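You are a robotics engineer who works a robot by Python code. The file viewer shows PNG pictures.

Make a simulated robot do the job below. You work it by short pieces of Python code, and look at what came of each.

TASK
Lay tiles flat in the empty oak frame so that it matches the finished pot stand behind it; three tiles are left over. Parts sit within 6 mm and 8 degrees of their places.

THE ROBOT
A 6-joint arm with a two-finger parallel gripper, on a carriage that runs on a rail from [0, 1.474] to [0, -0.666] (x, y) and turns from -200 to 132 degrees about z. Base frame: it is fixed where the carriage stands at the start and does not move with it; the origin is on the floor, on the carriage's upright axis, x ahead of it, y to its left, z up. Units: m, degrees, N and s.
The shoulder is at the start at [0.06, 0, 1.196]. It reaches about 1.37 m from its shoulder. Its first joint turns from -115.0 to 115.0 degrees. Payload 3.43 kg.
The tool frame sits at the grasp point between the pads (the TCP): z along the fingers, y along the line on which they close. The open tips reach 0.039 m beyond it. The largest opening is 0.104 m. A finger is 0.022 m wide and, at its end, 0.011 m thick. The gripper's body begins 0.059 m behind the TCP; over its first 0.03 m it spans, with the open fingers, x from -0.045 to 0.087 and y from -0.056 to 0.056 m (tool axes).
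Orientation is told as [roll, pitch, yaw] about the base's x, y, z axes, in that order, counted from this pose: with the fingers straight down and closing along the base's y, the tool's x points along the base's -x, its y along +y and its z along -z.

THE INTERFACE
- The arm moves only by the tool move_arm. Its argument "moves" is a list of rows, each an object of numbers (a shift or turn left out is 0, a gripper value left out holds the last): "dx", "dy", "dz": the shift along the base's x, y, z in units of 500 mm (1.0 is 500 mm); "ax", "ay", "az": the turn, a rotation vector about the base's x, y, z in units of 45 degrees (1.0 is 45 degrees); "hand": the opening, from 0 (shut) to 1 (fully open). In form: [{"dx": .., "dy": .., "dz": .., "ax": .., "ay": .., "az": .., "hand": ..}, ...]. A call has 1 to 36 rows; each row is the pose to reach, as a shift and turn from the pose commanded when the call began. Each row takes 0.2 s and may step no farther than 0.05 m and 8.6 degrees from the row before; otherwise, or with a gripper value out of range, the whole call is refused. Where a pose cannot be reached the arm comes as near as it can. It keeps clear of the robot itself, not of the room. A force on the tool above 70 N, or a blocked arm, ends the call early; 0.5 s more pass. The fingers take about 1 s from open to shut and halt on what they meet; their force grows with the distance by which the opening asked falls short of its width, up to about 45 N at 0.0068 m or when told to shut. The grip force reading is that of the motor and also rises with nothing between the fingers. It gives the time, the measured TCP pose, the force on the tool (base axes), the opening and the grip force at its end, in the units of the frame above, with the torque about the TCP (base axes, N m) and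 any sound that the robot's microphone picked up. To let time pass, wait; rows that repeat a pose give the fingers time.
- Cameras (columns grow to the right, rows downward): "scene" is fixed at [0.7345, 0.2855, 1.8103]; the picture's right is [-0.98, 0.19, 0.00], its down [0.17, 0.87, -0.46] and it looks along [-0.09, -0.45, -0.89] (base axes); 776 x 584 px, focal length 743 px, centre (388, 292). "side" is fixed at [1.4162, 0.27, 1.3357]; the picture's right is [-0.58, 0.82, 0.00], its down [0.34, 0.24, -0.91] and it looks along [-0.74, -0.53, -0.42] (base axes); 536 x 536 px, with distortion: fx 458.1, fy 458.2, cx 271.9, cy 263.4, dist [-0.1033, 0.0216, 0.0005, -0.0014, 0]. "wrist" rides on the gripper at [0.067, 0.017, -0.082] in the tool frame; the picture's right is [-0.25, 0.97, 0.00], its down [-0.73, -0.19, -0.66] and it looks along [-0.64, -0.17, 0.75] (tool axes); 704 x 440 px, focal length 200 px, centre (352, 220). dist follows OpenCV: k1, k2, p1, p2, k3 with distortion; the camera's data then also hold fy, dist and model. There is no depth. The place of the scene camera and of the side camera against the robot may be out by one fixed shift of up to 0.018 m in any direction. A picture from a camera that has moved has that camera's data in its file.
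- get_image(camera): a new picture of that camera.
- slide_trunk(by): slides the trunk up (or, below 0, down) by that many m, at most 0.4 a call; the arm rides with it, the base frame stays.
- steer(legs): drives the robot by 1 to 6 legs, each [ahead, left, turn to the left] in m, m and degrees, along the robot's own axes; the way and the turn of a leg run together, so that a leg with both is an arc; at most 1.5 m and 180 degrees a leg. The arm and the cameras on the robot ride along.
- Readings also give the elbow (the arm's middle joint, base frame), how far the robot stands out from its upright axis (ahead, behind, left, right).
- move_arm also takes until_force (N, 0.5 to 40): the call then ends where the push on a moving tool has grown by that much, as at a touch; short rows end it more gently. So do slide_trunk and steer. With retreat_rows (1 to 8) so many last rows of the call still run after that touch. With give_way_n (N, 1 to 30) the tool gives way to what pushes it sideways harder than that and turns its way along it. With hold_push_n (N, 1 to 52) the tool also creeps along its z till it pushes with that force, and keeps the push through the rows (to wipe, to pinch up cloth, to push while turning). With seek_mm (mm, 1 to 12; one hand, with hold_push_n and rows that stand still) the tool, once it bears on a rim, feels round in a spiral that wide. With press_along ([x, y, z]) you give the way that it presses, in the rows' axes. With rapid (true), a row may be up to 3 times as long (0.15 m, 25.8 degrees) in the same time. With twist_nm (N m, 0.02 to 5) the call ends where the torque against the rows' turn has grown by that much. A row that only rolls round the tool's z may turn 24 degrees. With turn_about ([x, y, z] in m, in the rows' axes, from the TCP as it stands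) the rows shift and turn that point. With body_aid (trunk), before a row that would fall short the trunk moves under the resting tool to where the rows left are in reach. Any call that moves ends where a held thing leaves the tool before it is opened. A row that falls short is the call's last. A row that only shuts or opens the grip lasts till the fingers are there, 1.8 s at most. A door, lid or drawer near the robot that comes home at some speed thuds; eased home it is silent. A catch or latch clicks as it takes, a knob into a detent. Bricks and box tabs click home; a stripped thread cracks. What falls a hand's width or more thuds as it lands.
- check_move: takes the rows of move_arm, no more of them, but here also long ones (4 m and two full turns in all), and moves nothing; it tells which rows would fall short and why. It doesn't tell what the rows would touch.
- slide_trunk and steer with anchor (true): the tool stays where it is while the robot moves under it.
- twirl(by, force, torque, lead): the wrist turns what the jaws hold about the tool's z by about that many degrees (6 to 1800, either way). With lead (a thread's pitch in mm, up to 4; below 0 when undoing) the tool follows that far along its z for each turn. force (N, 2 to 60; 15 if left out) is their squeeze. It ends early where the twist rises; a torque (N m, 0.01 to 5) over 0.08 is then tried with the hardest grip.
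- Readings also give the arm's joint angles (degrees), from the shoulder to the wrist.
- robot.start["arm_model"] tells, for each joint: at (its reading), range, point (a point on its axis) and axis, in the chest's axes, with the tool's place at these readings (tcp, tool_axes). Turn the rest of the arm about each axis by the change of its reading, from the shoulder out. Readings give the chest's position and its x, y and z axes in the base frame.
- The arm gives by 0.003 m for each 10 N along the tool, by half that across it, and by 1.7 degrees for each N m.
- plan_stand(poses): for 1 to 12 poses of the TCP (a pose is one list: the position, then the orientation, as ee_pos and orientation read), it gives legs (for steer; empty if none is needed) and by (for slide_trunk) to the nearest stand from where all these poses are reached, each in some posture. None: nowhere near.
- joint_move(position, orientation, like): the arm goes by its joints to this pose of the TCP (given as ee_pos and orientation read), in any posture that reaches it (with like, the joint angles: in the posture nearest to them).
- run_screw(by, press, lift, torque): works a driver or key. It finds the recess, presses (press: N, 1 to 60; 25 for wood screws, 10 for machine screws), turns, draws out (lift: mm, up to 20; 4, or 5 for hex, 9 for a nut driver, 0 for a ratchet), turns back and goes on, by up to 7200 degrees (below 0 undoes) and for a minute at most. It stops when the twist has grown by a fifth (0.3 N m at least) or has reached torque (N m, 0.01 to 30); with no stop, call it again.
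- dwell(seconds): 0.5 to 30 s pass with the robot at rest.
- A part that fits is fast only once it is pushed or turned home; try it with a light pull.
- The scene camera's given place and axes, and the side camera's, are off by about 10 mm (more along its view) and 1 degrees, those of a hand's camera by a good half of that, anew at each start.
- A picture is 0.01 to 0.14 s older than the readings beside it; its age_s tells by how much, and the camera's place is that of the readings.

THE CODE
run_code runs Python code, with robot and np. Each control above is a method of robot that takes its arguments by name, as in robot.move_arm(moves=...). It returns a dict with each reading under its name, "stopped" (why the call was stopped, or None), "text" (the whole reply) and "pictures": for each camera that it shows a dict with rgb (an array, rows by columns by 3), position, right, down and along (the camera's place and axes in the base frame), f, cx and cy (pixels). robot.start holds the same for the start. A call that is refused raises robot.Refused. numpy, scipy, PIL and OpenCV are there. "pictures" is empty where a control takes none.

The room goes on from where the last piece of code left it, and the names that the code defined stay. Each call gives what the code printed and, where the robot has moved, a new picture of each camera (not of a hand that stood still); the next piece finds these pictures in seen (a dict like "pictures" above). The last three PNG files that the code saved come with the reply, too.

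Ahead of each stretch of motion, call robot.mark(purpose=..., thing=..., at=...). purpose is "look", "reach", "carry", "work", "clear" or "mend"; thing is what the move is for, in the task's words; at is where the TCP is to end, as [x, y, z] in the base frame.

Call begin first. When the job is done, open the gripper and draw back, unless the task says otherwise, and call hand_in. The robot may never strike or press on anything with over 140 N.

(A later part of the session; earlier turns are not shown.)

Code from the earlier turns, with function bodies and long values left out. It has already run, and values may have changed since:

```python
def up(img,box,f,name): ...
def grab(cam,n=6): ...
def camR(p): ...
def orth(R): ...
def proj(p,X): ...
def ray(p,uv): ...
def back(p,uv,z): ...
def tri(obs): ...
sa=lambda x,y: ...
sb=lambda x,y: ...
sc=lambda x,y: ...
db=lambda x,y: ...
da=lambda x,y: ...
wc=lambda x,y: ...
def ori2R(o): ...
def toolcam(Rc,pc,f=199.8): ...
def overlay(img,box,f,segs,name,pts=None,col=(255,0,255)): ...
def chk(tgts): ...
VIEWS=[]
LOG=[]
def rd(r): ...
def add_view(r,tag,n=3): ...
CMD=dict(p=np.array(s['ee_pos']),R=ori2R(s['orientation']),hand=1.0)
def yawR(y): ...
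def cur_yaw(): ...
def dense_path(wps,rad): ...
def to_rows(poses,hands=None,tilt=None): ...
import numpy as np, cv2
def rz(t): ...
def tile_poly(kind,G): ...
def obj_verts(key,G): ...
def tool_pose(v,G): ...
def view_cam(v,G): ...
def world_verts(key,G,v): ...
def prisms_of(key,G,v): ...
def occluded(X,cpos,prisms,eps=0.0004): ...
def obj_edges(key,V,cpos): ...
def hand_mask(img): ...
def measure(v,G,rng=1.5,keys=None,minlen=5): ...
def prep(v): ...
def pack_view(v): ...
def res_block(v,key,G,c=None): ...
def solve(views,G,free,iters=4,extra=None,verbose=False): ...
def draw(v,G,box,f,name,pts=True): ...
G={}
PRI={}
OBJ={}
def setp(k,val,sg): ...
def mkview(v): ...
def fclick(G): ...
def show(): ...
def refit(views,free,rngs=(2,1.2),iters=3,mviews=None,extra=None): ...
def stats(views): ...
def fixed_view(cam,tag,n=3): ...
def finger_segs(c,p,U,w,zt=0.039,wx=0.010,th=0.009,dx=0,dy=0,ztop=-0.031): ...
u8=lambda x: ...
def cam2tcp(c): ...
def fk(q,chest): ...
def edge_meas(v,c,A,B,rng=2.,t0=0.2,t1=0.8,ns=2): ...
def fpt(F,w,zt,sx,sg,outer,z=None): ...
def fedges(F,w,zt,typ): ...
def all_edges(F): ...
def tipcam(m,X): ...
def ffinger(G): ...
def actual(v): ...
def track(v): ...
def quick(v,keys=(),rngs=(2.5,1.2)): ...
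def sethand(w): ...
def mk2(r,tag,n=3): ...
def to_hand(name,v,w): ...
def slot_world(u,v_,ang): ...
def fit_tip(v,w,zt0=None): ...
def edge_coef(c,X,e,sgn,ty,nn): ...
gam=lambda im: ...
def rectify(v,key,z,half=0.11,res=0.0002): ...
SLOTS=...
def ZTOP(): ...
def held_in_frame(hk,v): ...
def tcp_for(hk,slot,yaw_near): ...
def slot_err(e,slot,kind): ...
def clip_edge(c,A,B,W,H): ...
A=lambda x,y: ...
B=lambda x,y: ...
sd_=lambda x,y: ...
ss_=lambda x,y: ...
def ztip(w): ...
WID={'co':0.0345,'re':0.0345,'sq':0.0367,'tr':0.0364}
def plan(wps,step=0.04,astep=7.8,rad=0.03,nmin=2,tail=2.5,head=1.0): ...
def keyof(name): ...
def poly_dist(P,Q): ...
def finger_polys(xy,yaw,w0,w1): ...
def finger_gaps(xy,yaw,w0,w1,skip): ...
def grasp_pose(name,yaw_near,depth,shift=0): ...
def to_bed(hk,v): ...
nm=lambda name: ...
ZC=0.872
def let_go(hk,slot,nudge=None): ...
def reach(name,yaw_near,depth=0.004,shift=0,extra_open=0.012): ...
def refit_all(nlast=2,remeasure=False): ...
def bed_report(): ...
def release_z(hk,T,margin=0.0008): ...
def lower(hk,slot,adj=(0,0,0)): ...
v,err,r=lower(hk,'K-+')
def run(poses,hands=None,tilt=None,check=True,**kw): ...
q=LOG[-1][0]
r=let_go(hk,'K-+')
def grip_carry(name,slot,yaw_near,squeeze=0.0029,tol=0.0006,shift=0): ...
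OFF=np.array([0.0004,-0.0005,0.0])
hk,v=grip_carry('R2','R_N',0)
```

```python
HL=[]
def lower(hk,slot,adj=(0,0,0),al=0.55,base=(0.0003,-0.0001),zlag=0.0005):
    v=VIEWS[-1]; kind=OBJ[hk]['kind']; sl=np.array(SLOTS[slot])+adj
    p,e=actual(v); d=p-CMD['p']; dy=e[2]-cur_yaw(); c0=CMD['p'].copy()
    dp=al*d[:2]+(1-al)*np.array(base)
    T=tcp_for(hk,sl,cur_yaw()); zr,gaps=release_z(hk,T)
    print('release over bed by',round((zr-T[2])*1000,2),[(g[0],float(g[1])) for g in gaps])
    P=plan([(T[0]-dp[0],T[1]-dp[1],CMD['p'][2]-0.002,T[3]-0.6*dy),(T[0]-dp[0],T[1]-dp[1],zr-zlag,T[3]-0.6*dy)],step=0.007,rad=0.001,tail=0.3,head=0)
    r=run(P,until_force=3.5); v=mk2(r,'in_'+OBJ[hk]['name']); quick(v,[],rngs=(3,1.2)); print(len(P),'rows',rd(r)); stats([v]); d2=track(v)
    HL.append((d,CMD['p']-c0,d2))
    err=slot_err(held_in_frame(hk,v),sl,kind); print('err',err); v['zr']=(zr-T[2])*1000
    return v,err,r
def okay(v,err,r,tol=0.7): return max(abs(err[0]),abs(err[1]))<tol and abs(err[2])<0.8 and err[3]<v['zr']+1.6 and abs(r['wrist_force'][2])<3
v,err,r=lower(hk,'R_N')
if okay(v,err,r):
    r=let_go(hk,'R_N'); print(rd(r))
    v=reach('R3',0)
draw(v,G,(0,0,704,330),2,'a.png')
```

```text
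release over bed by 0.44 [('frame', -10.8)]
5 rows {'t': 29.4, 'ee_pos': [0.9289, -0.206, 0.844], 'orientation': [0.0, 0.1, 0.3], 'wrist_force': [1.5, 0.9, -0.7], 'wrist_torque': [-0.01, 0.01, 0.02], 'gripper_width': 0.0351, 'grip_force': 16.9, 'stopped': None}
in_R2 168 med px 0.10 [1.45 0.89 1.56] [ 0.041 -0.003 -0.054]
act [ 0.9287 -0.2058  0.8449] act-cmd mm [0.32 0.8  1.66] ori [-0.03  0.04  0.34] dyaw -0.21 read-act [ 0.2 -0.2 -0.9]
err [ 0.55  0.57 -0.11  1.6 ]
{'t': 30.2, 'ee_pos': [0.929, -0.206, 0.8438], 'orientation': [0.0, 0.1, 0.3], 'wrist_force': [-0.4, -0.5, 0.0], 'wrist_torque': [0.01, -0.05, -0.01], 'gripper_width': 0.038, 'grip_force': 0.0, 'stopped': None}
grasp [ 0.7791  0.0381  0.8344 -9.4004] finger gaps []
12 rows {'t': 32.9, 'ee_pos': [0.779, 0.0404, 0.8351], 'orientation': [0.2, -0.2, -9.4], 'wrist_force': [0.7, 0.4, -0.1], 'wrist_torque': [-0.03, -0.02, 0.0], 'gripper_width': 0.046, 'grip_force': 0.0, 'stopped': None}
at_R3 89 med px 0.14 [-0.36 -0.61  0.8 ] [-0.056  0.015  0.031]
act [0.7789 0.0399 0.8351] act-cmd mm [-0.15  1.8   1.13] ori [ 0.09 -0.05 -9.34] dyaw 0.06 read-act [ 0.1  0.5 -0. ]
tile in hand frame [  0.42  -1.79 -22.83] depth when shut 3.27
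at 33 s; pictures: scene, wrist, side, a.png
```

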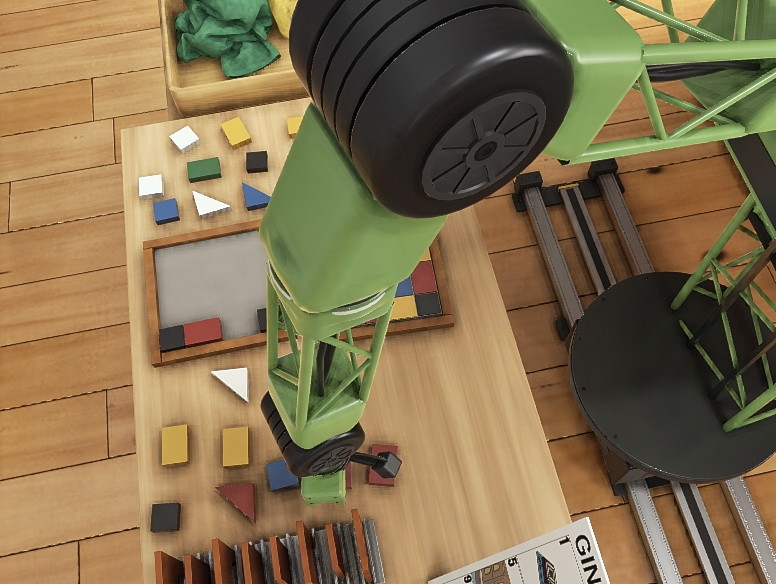

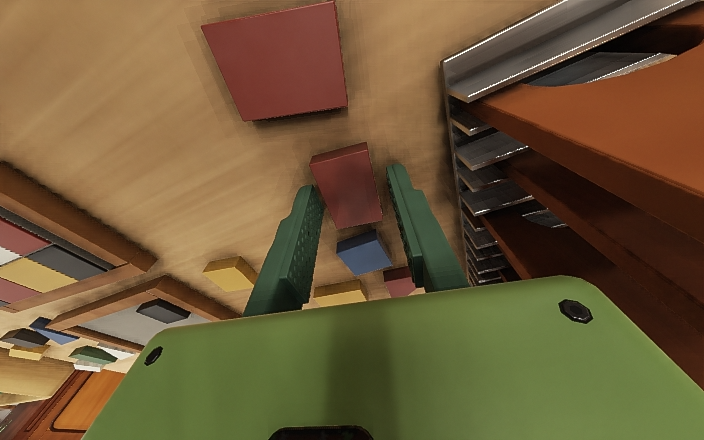

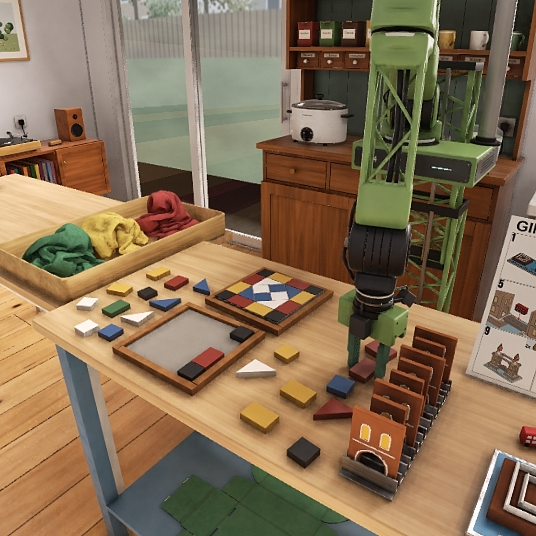

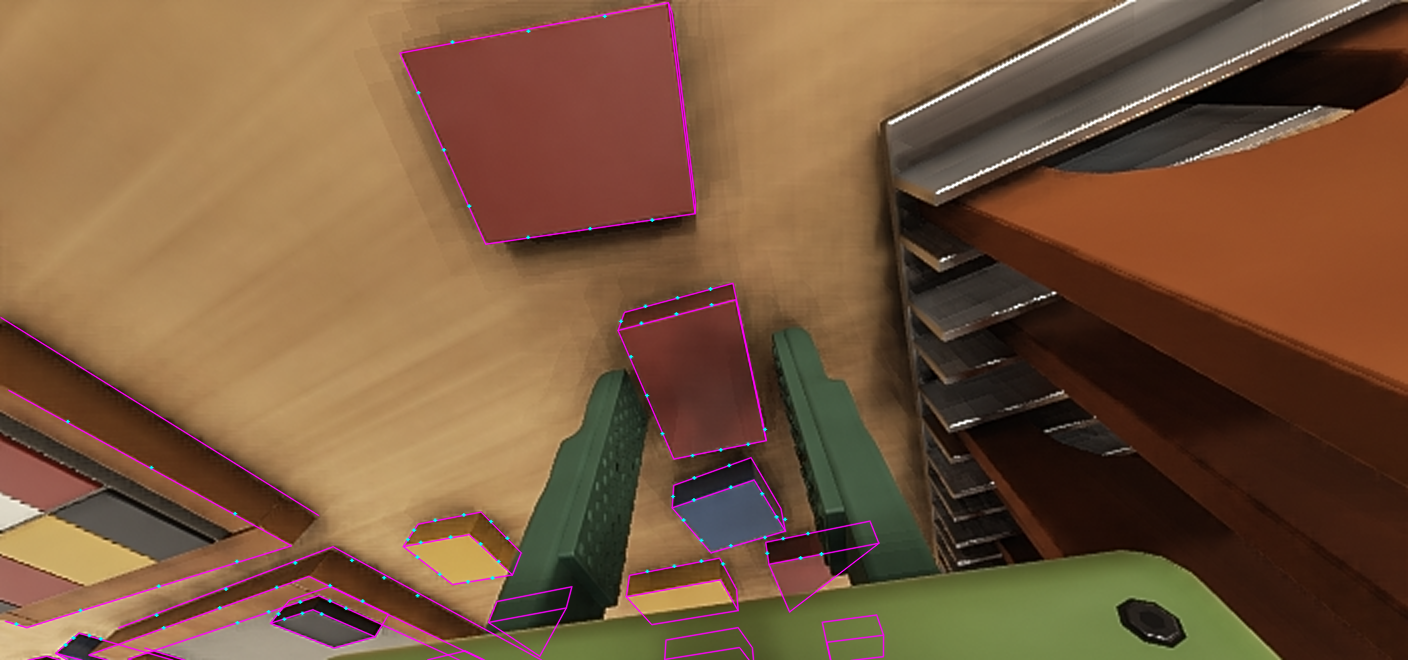

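```python
OFF=np.array([0.0002,0.0,0.0007])
def reach(name,yaw_near,depth=0.004,shift=0,extra_open=0.012,via=None):
    k=keyof(name); T=grasp_pose(name,yaw_near,depth,shift); w=WID[OBJ[k]['kind']]
    gaps=finger_gaps(T[:2],T[3],w,w+extra_open,k); print('grasp',np.round(T,4),'finger gaps',[(g[0],float(g[1])) for g in gaps])
    assert all(g[1]>2 for g in gaps)
    robot.mark(purpose='reach',thing=nm(name),at=[float(x) for x in T[:3]])
    y0=cur_yaw(); p=CMD['p']
    P=plan([(p[0],p[1],max(ZC,p[2]),y0),(T[0],T[1],ZC,T[3]),(T[0],T[1],T[2]-0.0004-OFF[2],T[3])],step=0.04,rad=0.02,tail=3.2)
    hs=[None if i<2 else (w+extra_open)/0.104 for i in range(len(P))]
    r=run(P,hands=hs); v=mk2(r,'at_'+name); v['T']=T; v['depth']=depth
    quick(v,[],rngs=(4,2.5,1.2)); print(len(P),'rows',rd(r)); stats([v]); track(v)
    p,U=tool_pose(v,G); q=G[k]; print('tile in hand frame',np.round(U.T@(np.array([q[0],q[1],G['zt'][0]+G['t'][0]])-p)*1000,2),'depth when shut',round((G['zt'][0]+G['t'][0]-p[2]+ztip(w))*1000,2))
    return v
hk,v=grip_carry('R3','R_E',90)
show(); draw(v,G,(100,30,560,320),3,'a.png')
```

```text
correction [ 0.15 -1.8  -0.73]
grip 0.0348 17.2 [-0.2, -0.6, 1.1]
18 rows {'t': 37.4, 'ee_pos': [0.9734, -0.3046, 0.8599], 'orientation': [0.0, -0.2, 90.3], 'wrist_force': [0.4, 0.6, -0.3], 'wrist_torque': [0.01, 0.0, 0.02], 'gripper_width': 0.0348, 'grip_force': 15.9, 'stopped': None}
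hov_R3 80 med px 0.12 [-0.36 -1.18  1.08] [ 0.043 -0.034 -0.039]
act [ 0.974  -0.3059  0.8604] act-cmd mm [-0.24 -0.23  1.43] ori [-0.13 -0.1  90.33] dyaw -0.14 read-act [-0.6  1.3 -0.5]
in hand [ -0.07  -0.06 -21.93] [-0.17  0.08  1.06] err [-0.2  -0.48 -0.32 16.99]
  K++ K2 [0.12 0.5  0.04];  K-+ K3 [ 0.28  0.13 -0.01];  R_N R2 [0.41 0.2  0.35];
{'zt': np.float64(799.49), 't': np.float64(12.65), 'a': np.float64(34.32), 'b': np.float64(52.39), 's': np.float64(36.51), 'L': np.float64(51.36), 'O': np.float64(105.77), 'I': np.float64(92.12), 'hr': np.float64(16.6), 'hb': np.float64(9.67), 'Ib': np.float64(90.47)}
mount [ 2.07 -0.04 -1.77] [-0.311  0.302  0.239]
scene [ 1.63  8.18 -3.2 ] [-0.527 -0.948 -0.419]
side [-1.64 14.3  -6.36] [ 0.167 -0.378  0.058]
wf [-0.00021006 -0.06514409  0.01415893] frame [ 0.9015 -0.2788] 0.48 model [ 0.6641 -0.2557] -3.26
at 37 s; pictures: scene, wrist, side, a.png
```

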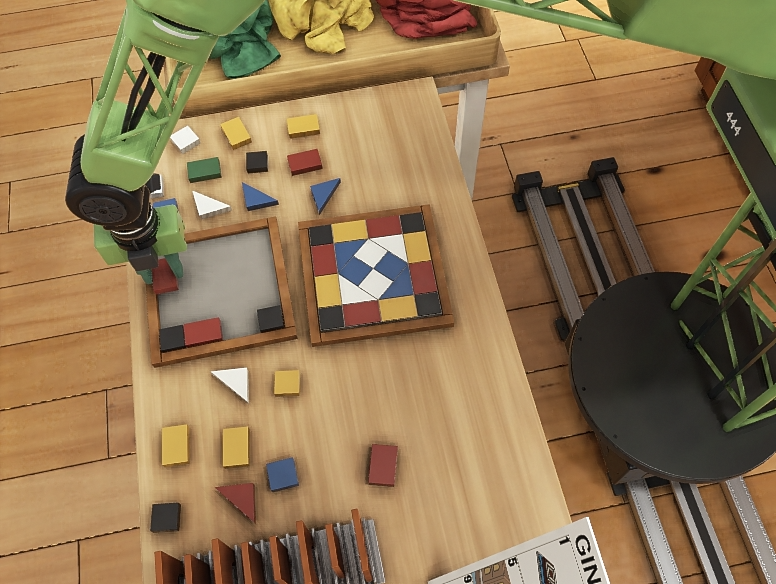

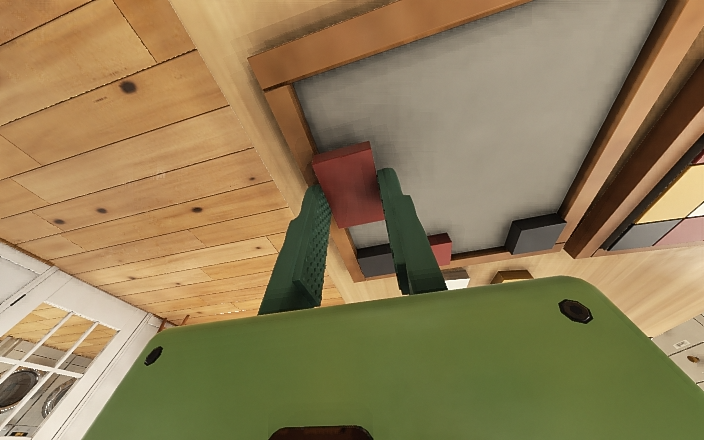

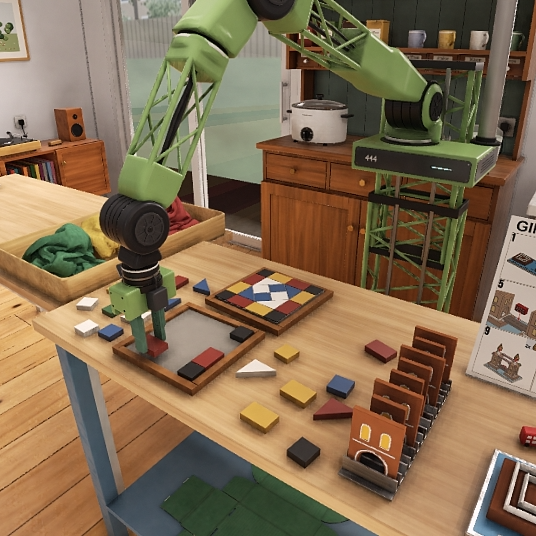

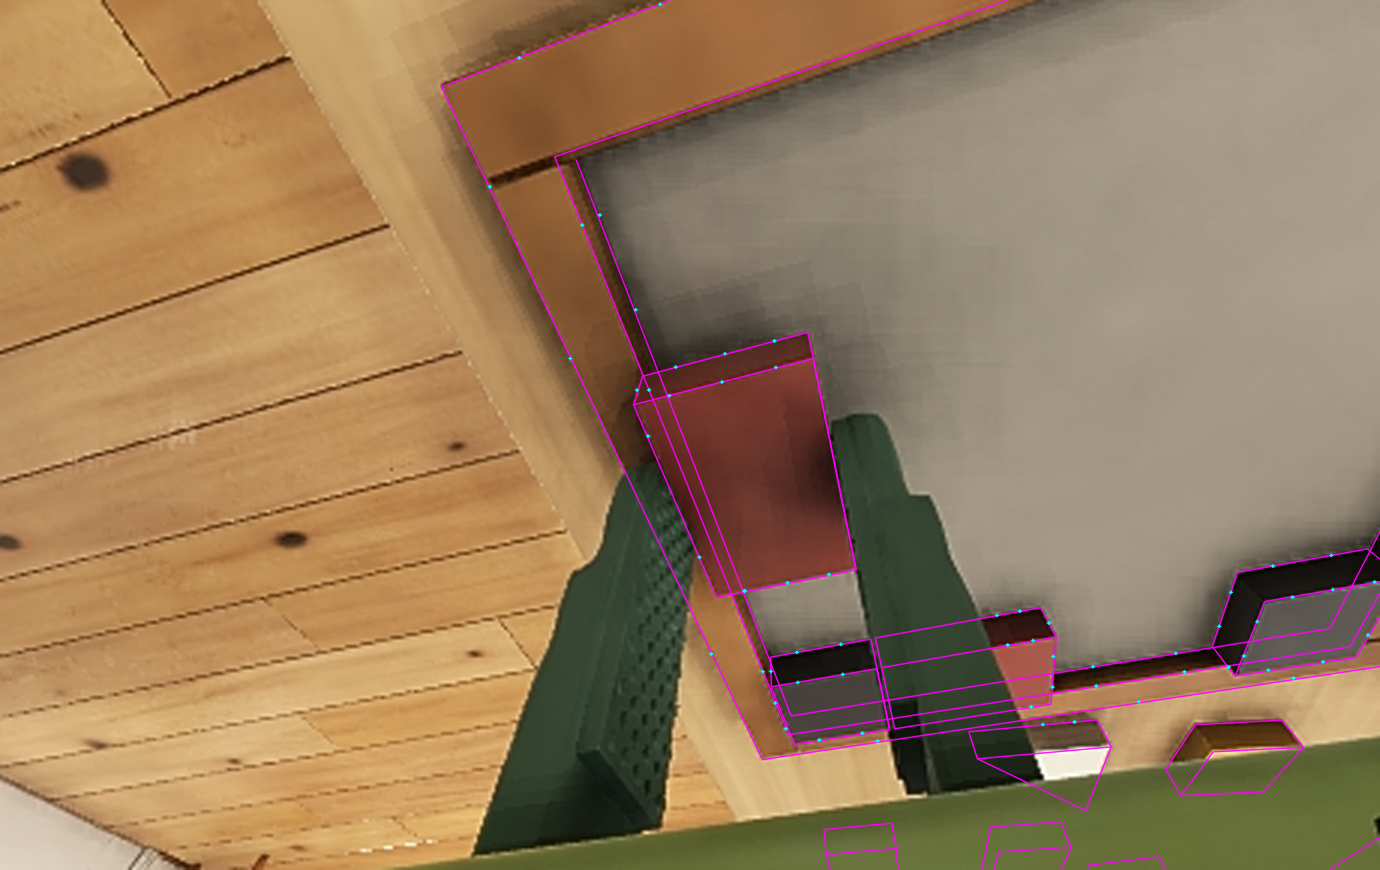

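```python
def ZTOP(): return G['zt'][0]+G['hb'][0]+G['t'][0]
v,err,r=lower(hk,'R_E',al=0.7,base=(0.0003,0.0001),zlag=0.0013)
if okay(v,err,r):
    r=let_go(hk,'R_E'); print(rd(r))
    v=reach('R4',90)
draw(v,G,(0,0,704,330),2,'a.png')
```

```text
release over bed by 0.3 [('frame', -10.8)]
STOPPED stopped in row 5: the force on the tool changed by as much as was aske
5 rows {'t': 39.4, 'ee_pos': [0.974, -0.305, 0.8445], 'orientation': [-0.1, -0.2, 90.8], 'wrist_force': [0.8, 0.1, 0.1], 'wrist_torque': [0.02, -0.01, -0.03], 'gripper_width': 0.0348, 'grip_force': 16.4, 'stopped': "stopped in row 5: the force on the tool changed by as much as was asked; the commanded pose now lies on the row's line, as far along as the tool got"}
in_R3 67 med px 0.17 [-0.3   0.06 -1.  ] [-0.203  0.042  0.065]
act [ 0.9745 -0.3054  0.8443] act-cmd mm [ 0.17 -0.18 -0.23] ori [-1.100e-01  1.000e-02  9.089e+01] dyaw 0.22 read-act [-0.5  0.4  0.2]
err [ 0.29 -0.05  0.24  0.53]
{'t': 40.0, 'ee_pos': [0.974, -0.305, 0.8445], 'orientation': [-0.1, -0.2, 90.8], 'wrist_force': [0.7, 0.9, -0.1], 'wrist_torque': [-0.03, 0.02, 0.01], 'gripper_width': 0.0377, 'grip_force': 0.0, 'stopped': None}
grasp [7.08700e-01 3.81000e-02 8.34200e-01 7.26317e+01] finger gaps []
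16 rows {'t': 43.5, 'ee_pos': [0.7097, 0.0384, 0.8318], 'orientation': [0.3, -0.3, 72.6], 'wrist_force': [0.3, -0.5, 0.2], 'wrist_torque': [0.0, -0.01, -0.02], 'gripper_width': 0.0459, 'grip_force': 0.1, 'stopped': None}
at_R4 103 med px 0.13 [-0.71 -0.28 -0.77] [-0.02  -0.036 -0.   ]
act [0.709  0.0387 0.8318] act-cmd mm [ 0.34  0.51 -1.31] ori [ 0.16 -0.13 72.63] dyaw -0.0 read-act [ 0.7 -0.3 -0. ]
tile in hand frame [ -0.63   0.12 -19.69] depth when shut 6.41
at 44 s; pictures: scene, wrist, side, a.png
```

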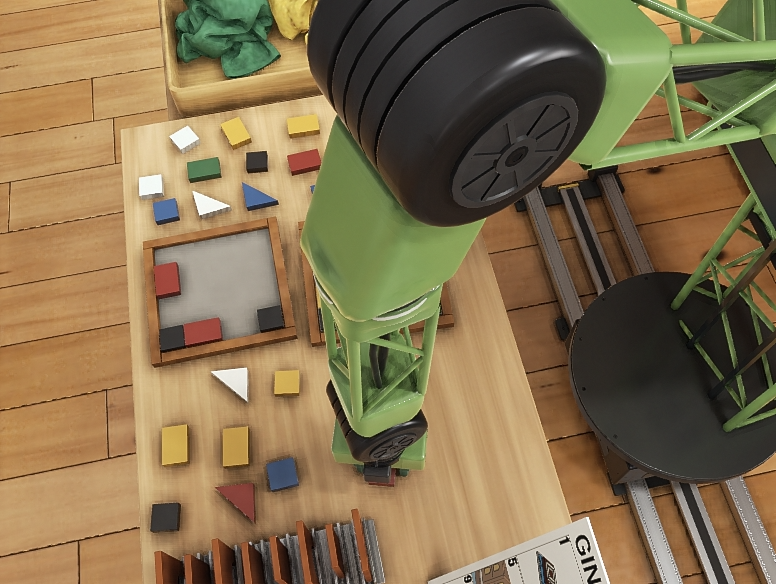

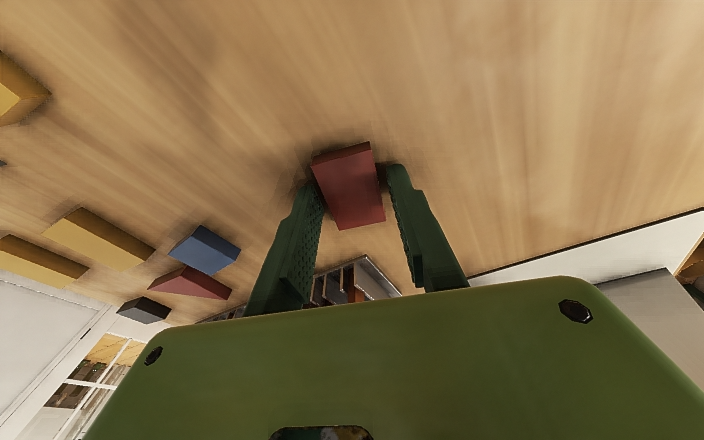

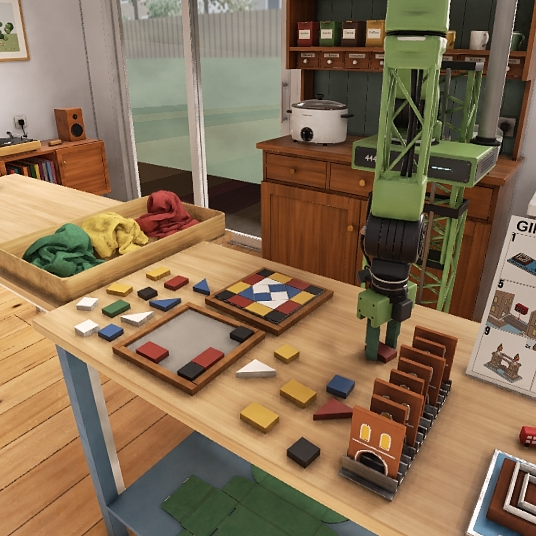

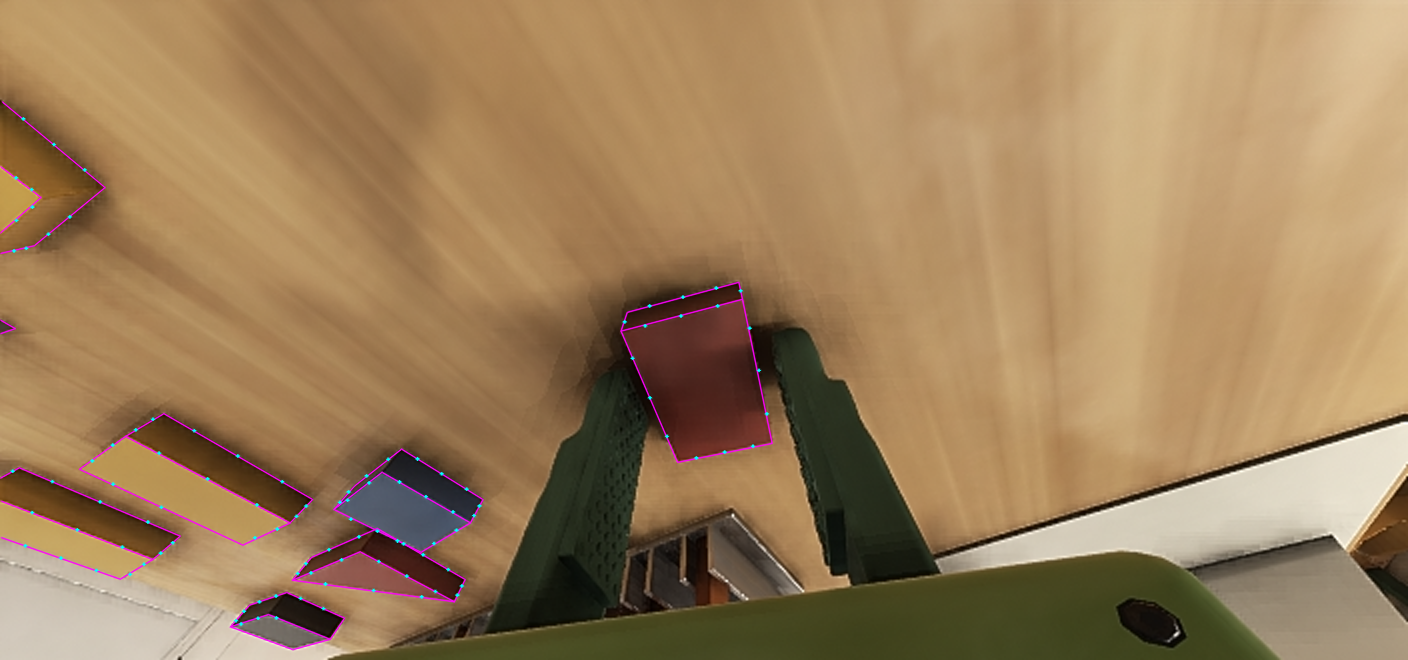

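```python
OFF=np.array([0.0002,0.0,0.0])
hk,v=grip_carry('R4','R_W',90)
draw(v,G,(100,30,560,320),3,'a.png')
```

```text
correction [-0.34 -0.51  2.41]
grip 0.035 16.4 [0.6, 0.4, -0.3]
14 rows {'t': 47.4, 'ee_pos': [0.8275, -0.2533, 0.8595], 'orientation': [0.1, 0.3, 90.5], 'wrist_force': [0.4, -0.3, -0.9], 'wrist_torque': [0.01, 0.03, 0.03], 'gripper_width': 0.035, 'grip_force': 16.5, 'stopped': None}
hov_R4 111 med px 0.10 [ 0.2  -1.28  0.39] [0.061 0.017 0.021]
act [ 0.8278 -0.2533  0.8599] act-cmd mm [-0.82 -1.11 -0.03] ori [-2.000e-02  2.200e-01  9.059e+01] dyaw 0.11 read-act [-0.3  0.  -0.4]
in hand [  0.51   0.09 -20.86] [ 0.04 -0.21  0.41] err [-1.05 -0.77  0.18 17.2 ]
  K++ K2 [-0.04  0.56  0.44];  K-+ K3 [ 0.34  0.14 -0.03];  R_N R2 [0.52 0.11 0.05];  R_E R3 [ 0.24 -0.42  0.17];
at 47 s; pictures: scene, wrist, side, a.png
```

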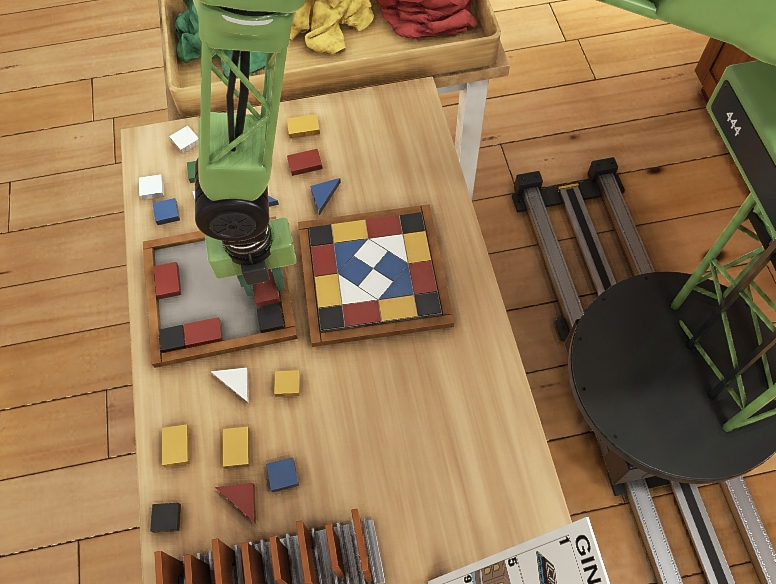

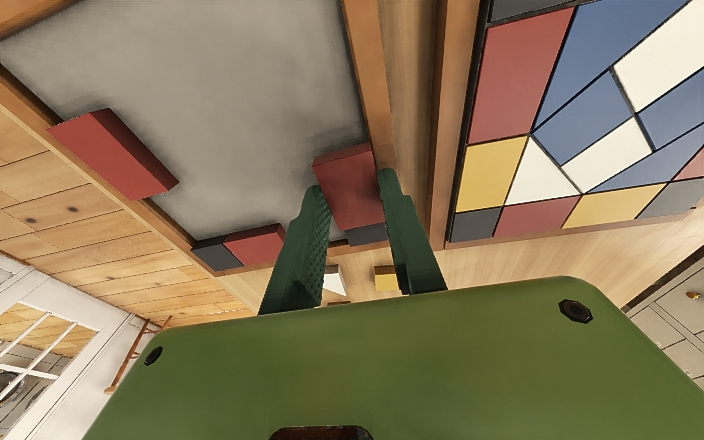

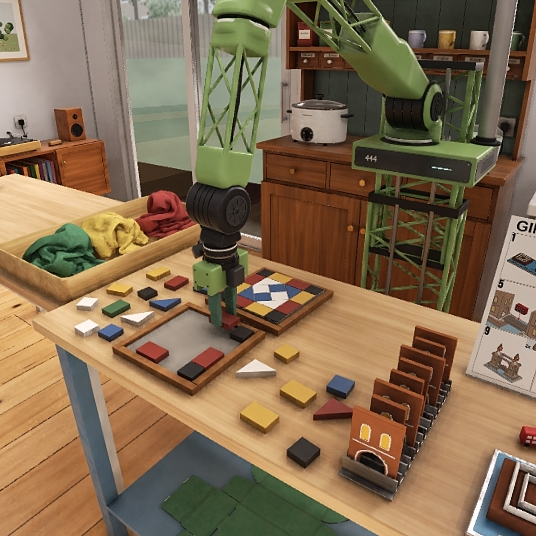

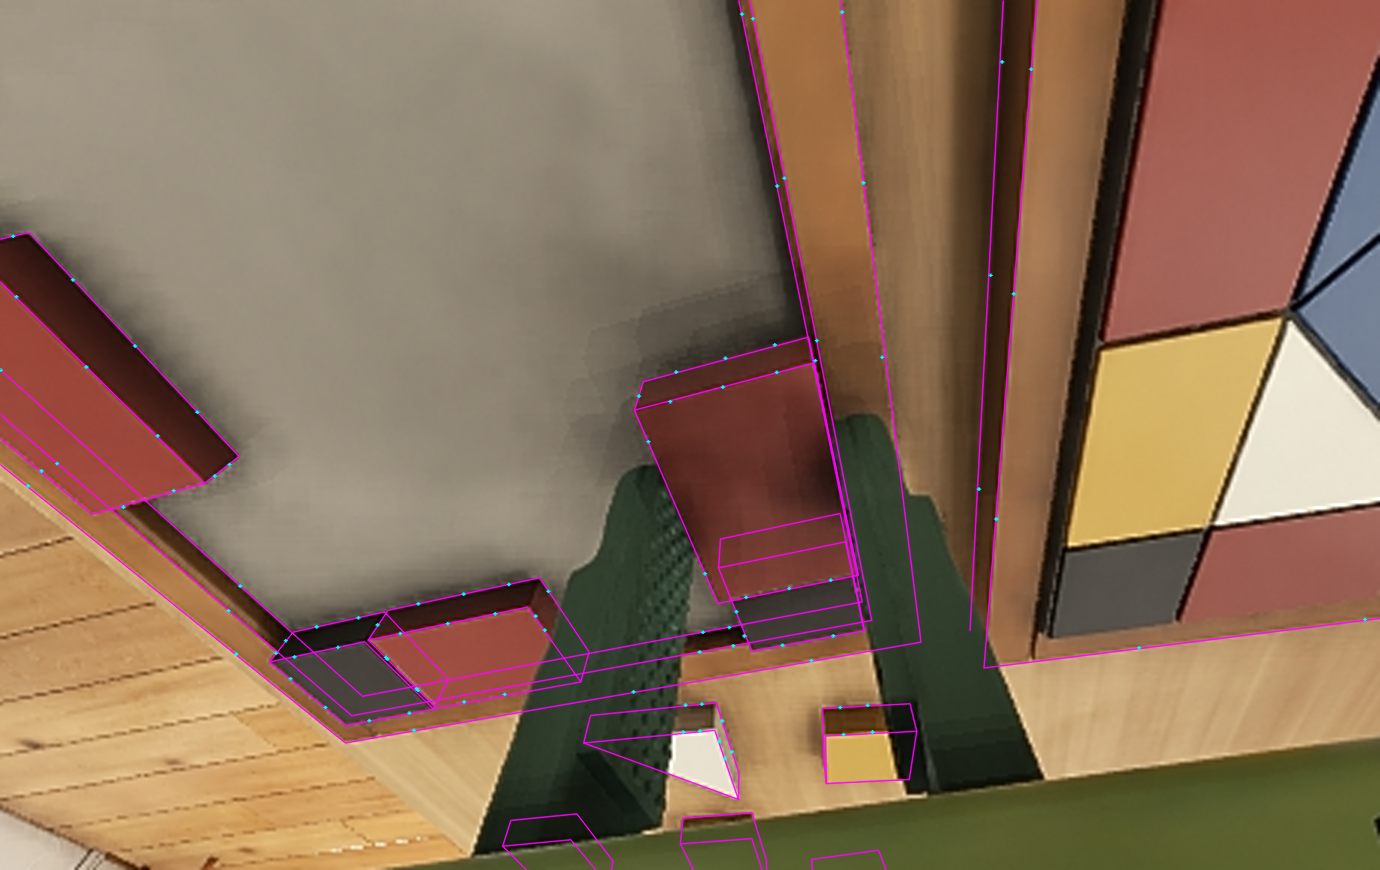

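```python
AL=np.array([0.35,0.8]); BASE=(0.0003,0.0002)
v,err,r=lower(hk,'R_W',al=AL,base=BASE,zlag=0.0003)
if okay(v,err,r):
    r=let_go(hk,'R_W'); print(rd(r))
    v=reach('K4',90)
draw(v,G,(0,0,704,330),2,'a.png')
```

```text
release over bed by 1.0 [('frame', -10.8)]
5 rows {'t': 48.8, 'ee_pos': [0.8275, -0.2511, 0.8437], 'orientation': [0.1, 0.3, 90.5], 'wrist_force': [-0.3, 1.2, 0.3], 'wrist_torque': [0.01, 0.0, 0.01], 'gripper_width': 0.035, 'grip_force': 15.9, 'stopped': None}
in_R4 104 med px 0.14 [ 0.89  0.16 -0.86] [-0.021 -0.05  -0.027]
act [ 0.8287 -0.2511  0.8434] act-cmd mm [-0.25  0.61  0.07] ori [-7.000e-02  2.800e-01  9.052e+01] dyaw 0.16 read-act [-1.2  0.   0.3]
err [-0.12  1.36  0.11  0.77]
at 49 s; pictures: scene, wrist, side, a.png
```

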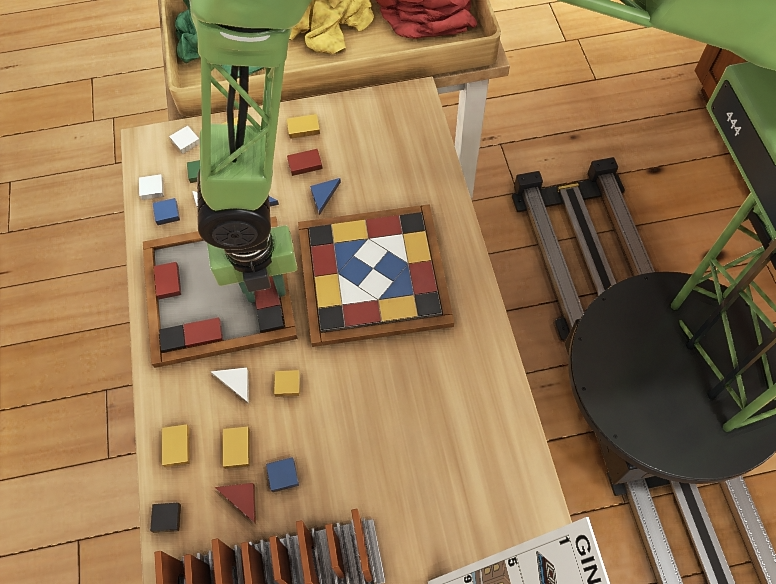

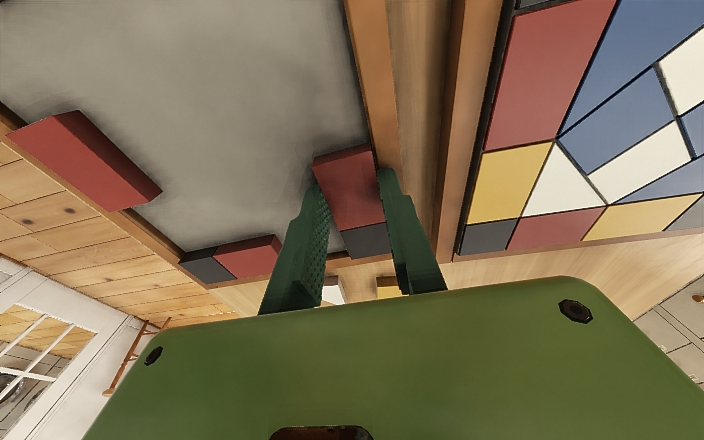

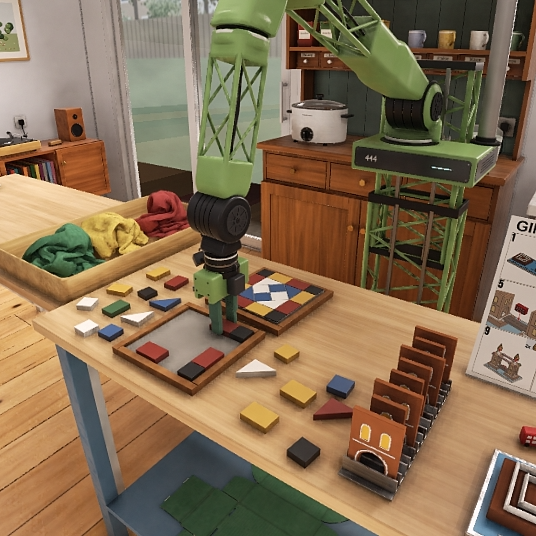

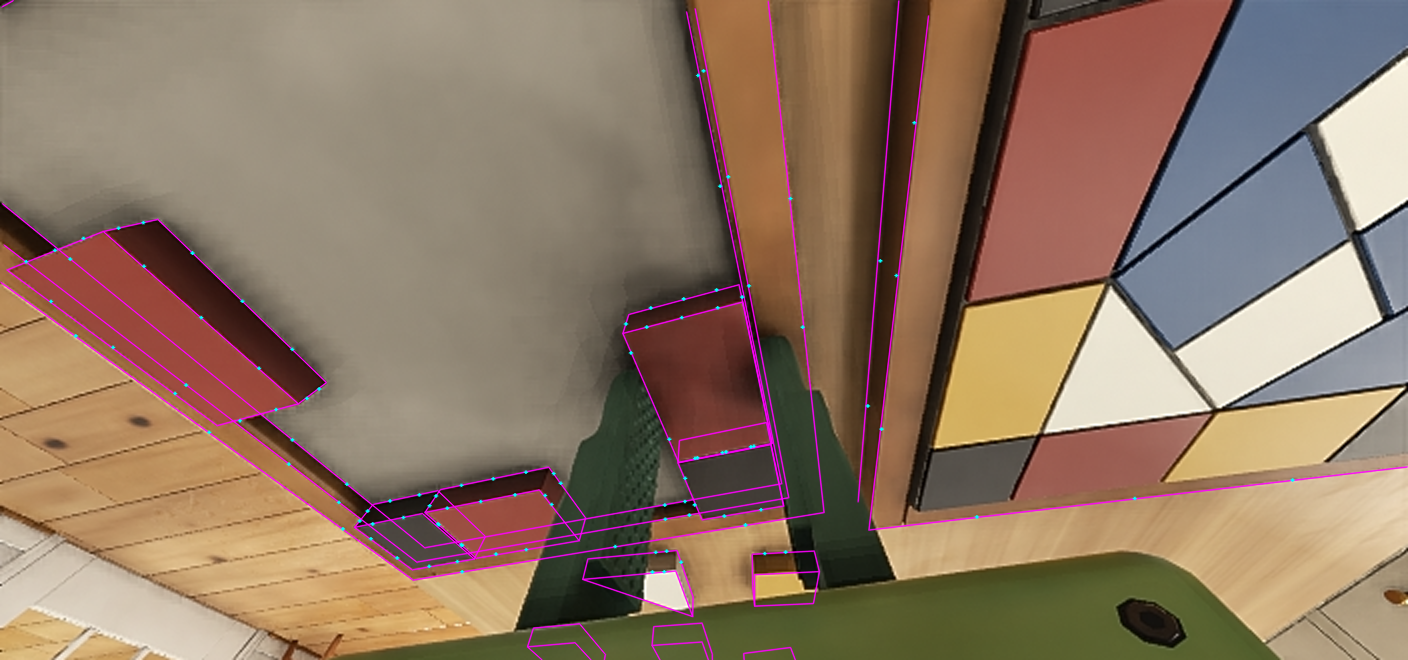

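```python
AL=np.array([0.3,0.3]); BASE=(0.0003,0.0003)
r=let_go(hk,'R_W'); print(rd(r))
v=reach('K4',90)
draw(v,G,(0,0,704,330),2,'a.png')
```

```text
{'t': 49.6, 'ee_pos': [0.8275, -0.2514, 0.8442], 'orientation': [0.0, -0.2, 90.5], 'wrist_force': [-1.2, 0.5, 3.3], 'wrist_torque': [-0.03, 0.06, 0.02], 'gripper_width': 0.0383, 'grip_force': 0.1, 'stopped': None}
grasp [1.00310e+00 4.68000e-02 8.34200e-01 8.19915e+01] finger gaps []
14 rows {'t': 52.8, 'ee_pos': [1.0042, 0.0477, 0.8334], 'orientation': [0.1, -0.1, 82.1], 'wrist_force': [0.4, 0.9, 0.1], 'wrist_torque': [0.01, -0.01, 0.0], 'gripper_width': 0.0461, 'grip_force': 0.1, 'stopped': None}
at_K4 53 med px 0.22 [ 0.58 -0.31 -0.42] [ 0.22  -0.006  0.078]
act [1.005  0.0479 0.8334] act-cmd mm [ 1.91  1.12 -0.4 ] ori [-3.000e-02 -4.600e-01  8.221e+01] dyaw 0.22 read-act [-0.8 -0.2  0. ]
tile in hand frame [ -1.54   1.75 -21.29] depth when shut 4.8
at 53 s; pictures: scene, wrist, side, a.png
```

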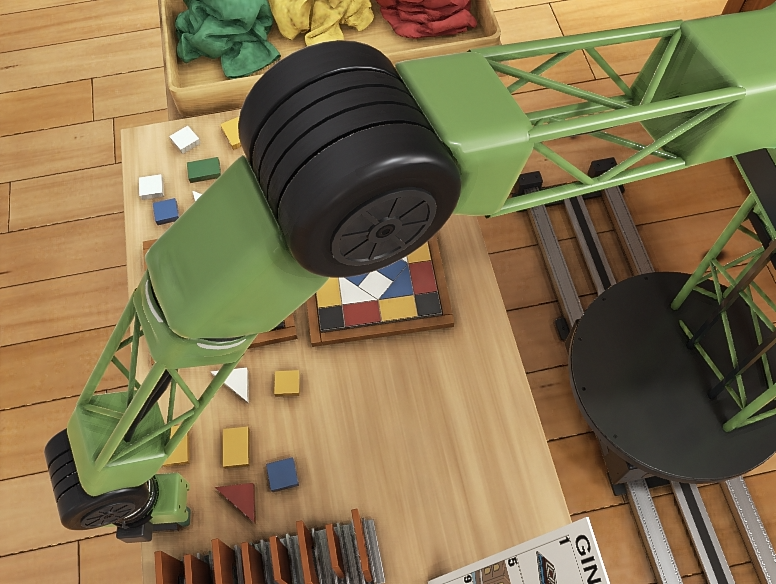

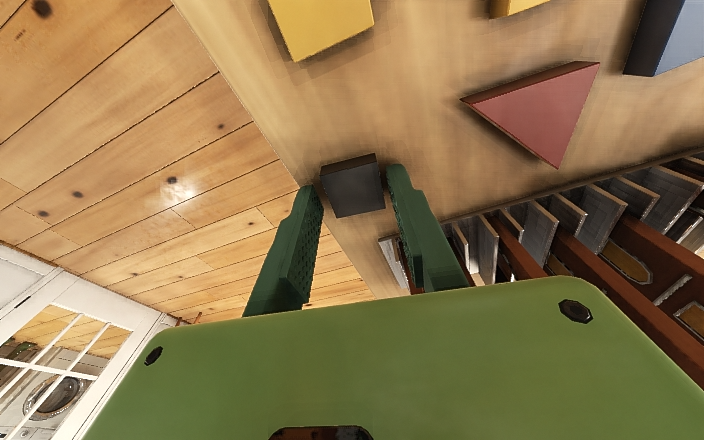

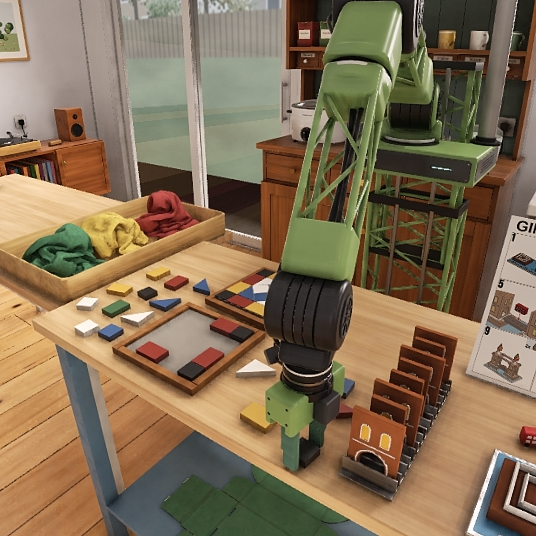

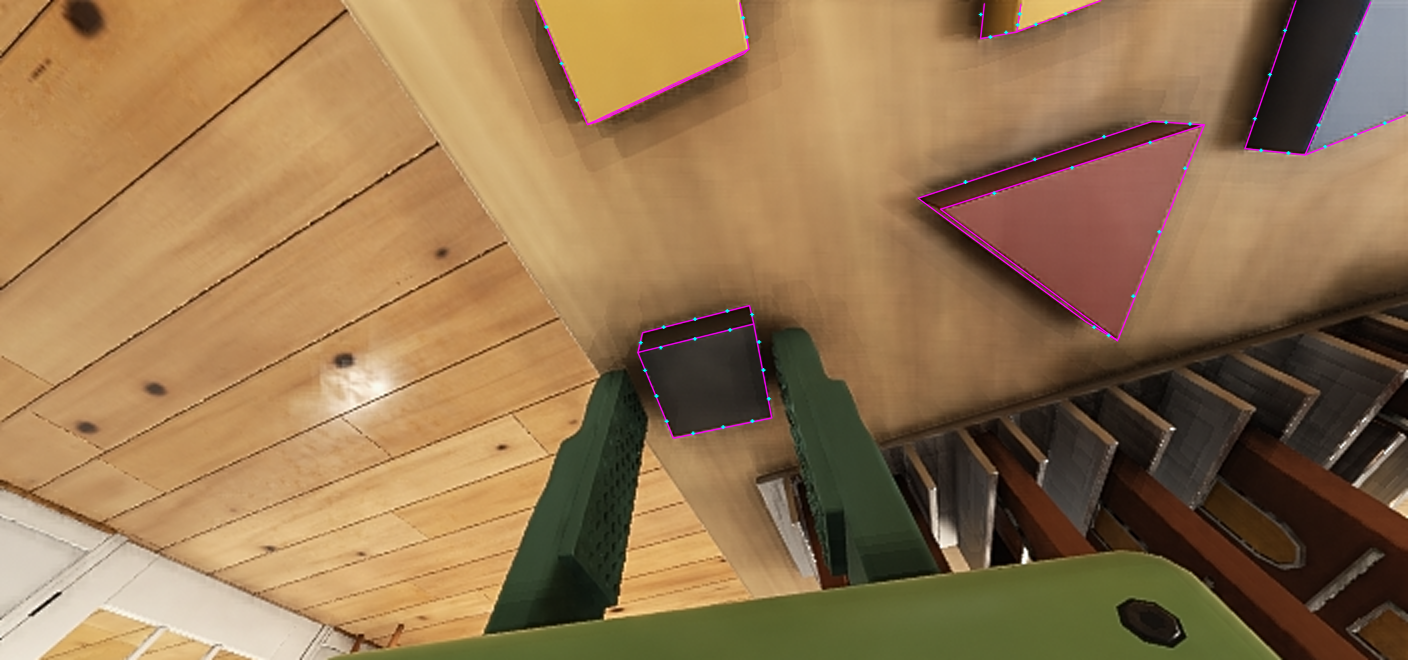

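```python
release_z.__defaults__=(0.0015,)
VIEWS[-1]['depth']=0.0031
hk,v=grip_carry('K4','K+-',90)
draw(v,G,(100,30,560,320),3,'a.png')
```

```text
correction [-1.91 -1.12  1.7 ]
grip 0.0348 16.1 [-0.3, 0.7, -0.3]
16 rows {'t': 57.2, 'ee_pos': [0.9726, -0.3503, 0.8605], 'orientation': [0.1, 0.3, 90.2], 'wrist_force': [1.0, 0.0, 0.1], 'wrist_torque': [-0.02, 0.01, -0.02], 'gripper_width': 0.0348, 'grip_force': 16.5, 'stopped': None}
hov_K4 87 med px 0.15 [-0.94 -0.04  0.56] [ 0.01   0.083 -0.012]
act [ 0.9733 -0.3497  0.8604] act-cmd mm [-1.    0.82 -0.45] ori [7.00e-02 2.50e-01 9.02e+01] dyaw -0.25 read-act [-0.7 -0.6  0.1]
in hand [  0.18  -0.17 -22.51] [-9.004e+01  2.000e-02  8.300e-01] err [-0.97  1.18 -0.3  16.05]
  K++ K2 [-0.1   0.57  0.46];  K-+ K3 [ 0.34  0.11 -0.03];  R_N R2 [ 0.53  0.14 -0.01];  R_E R3 [ 0.15 -0.46  0.03];  R_W R4 [-0.04  1.7   0.21];
at 57 s; pictures: scene, wrist, side, a.png
```

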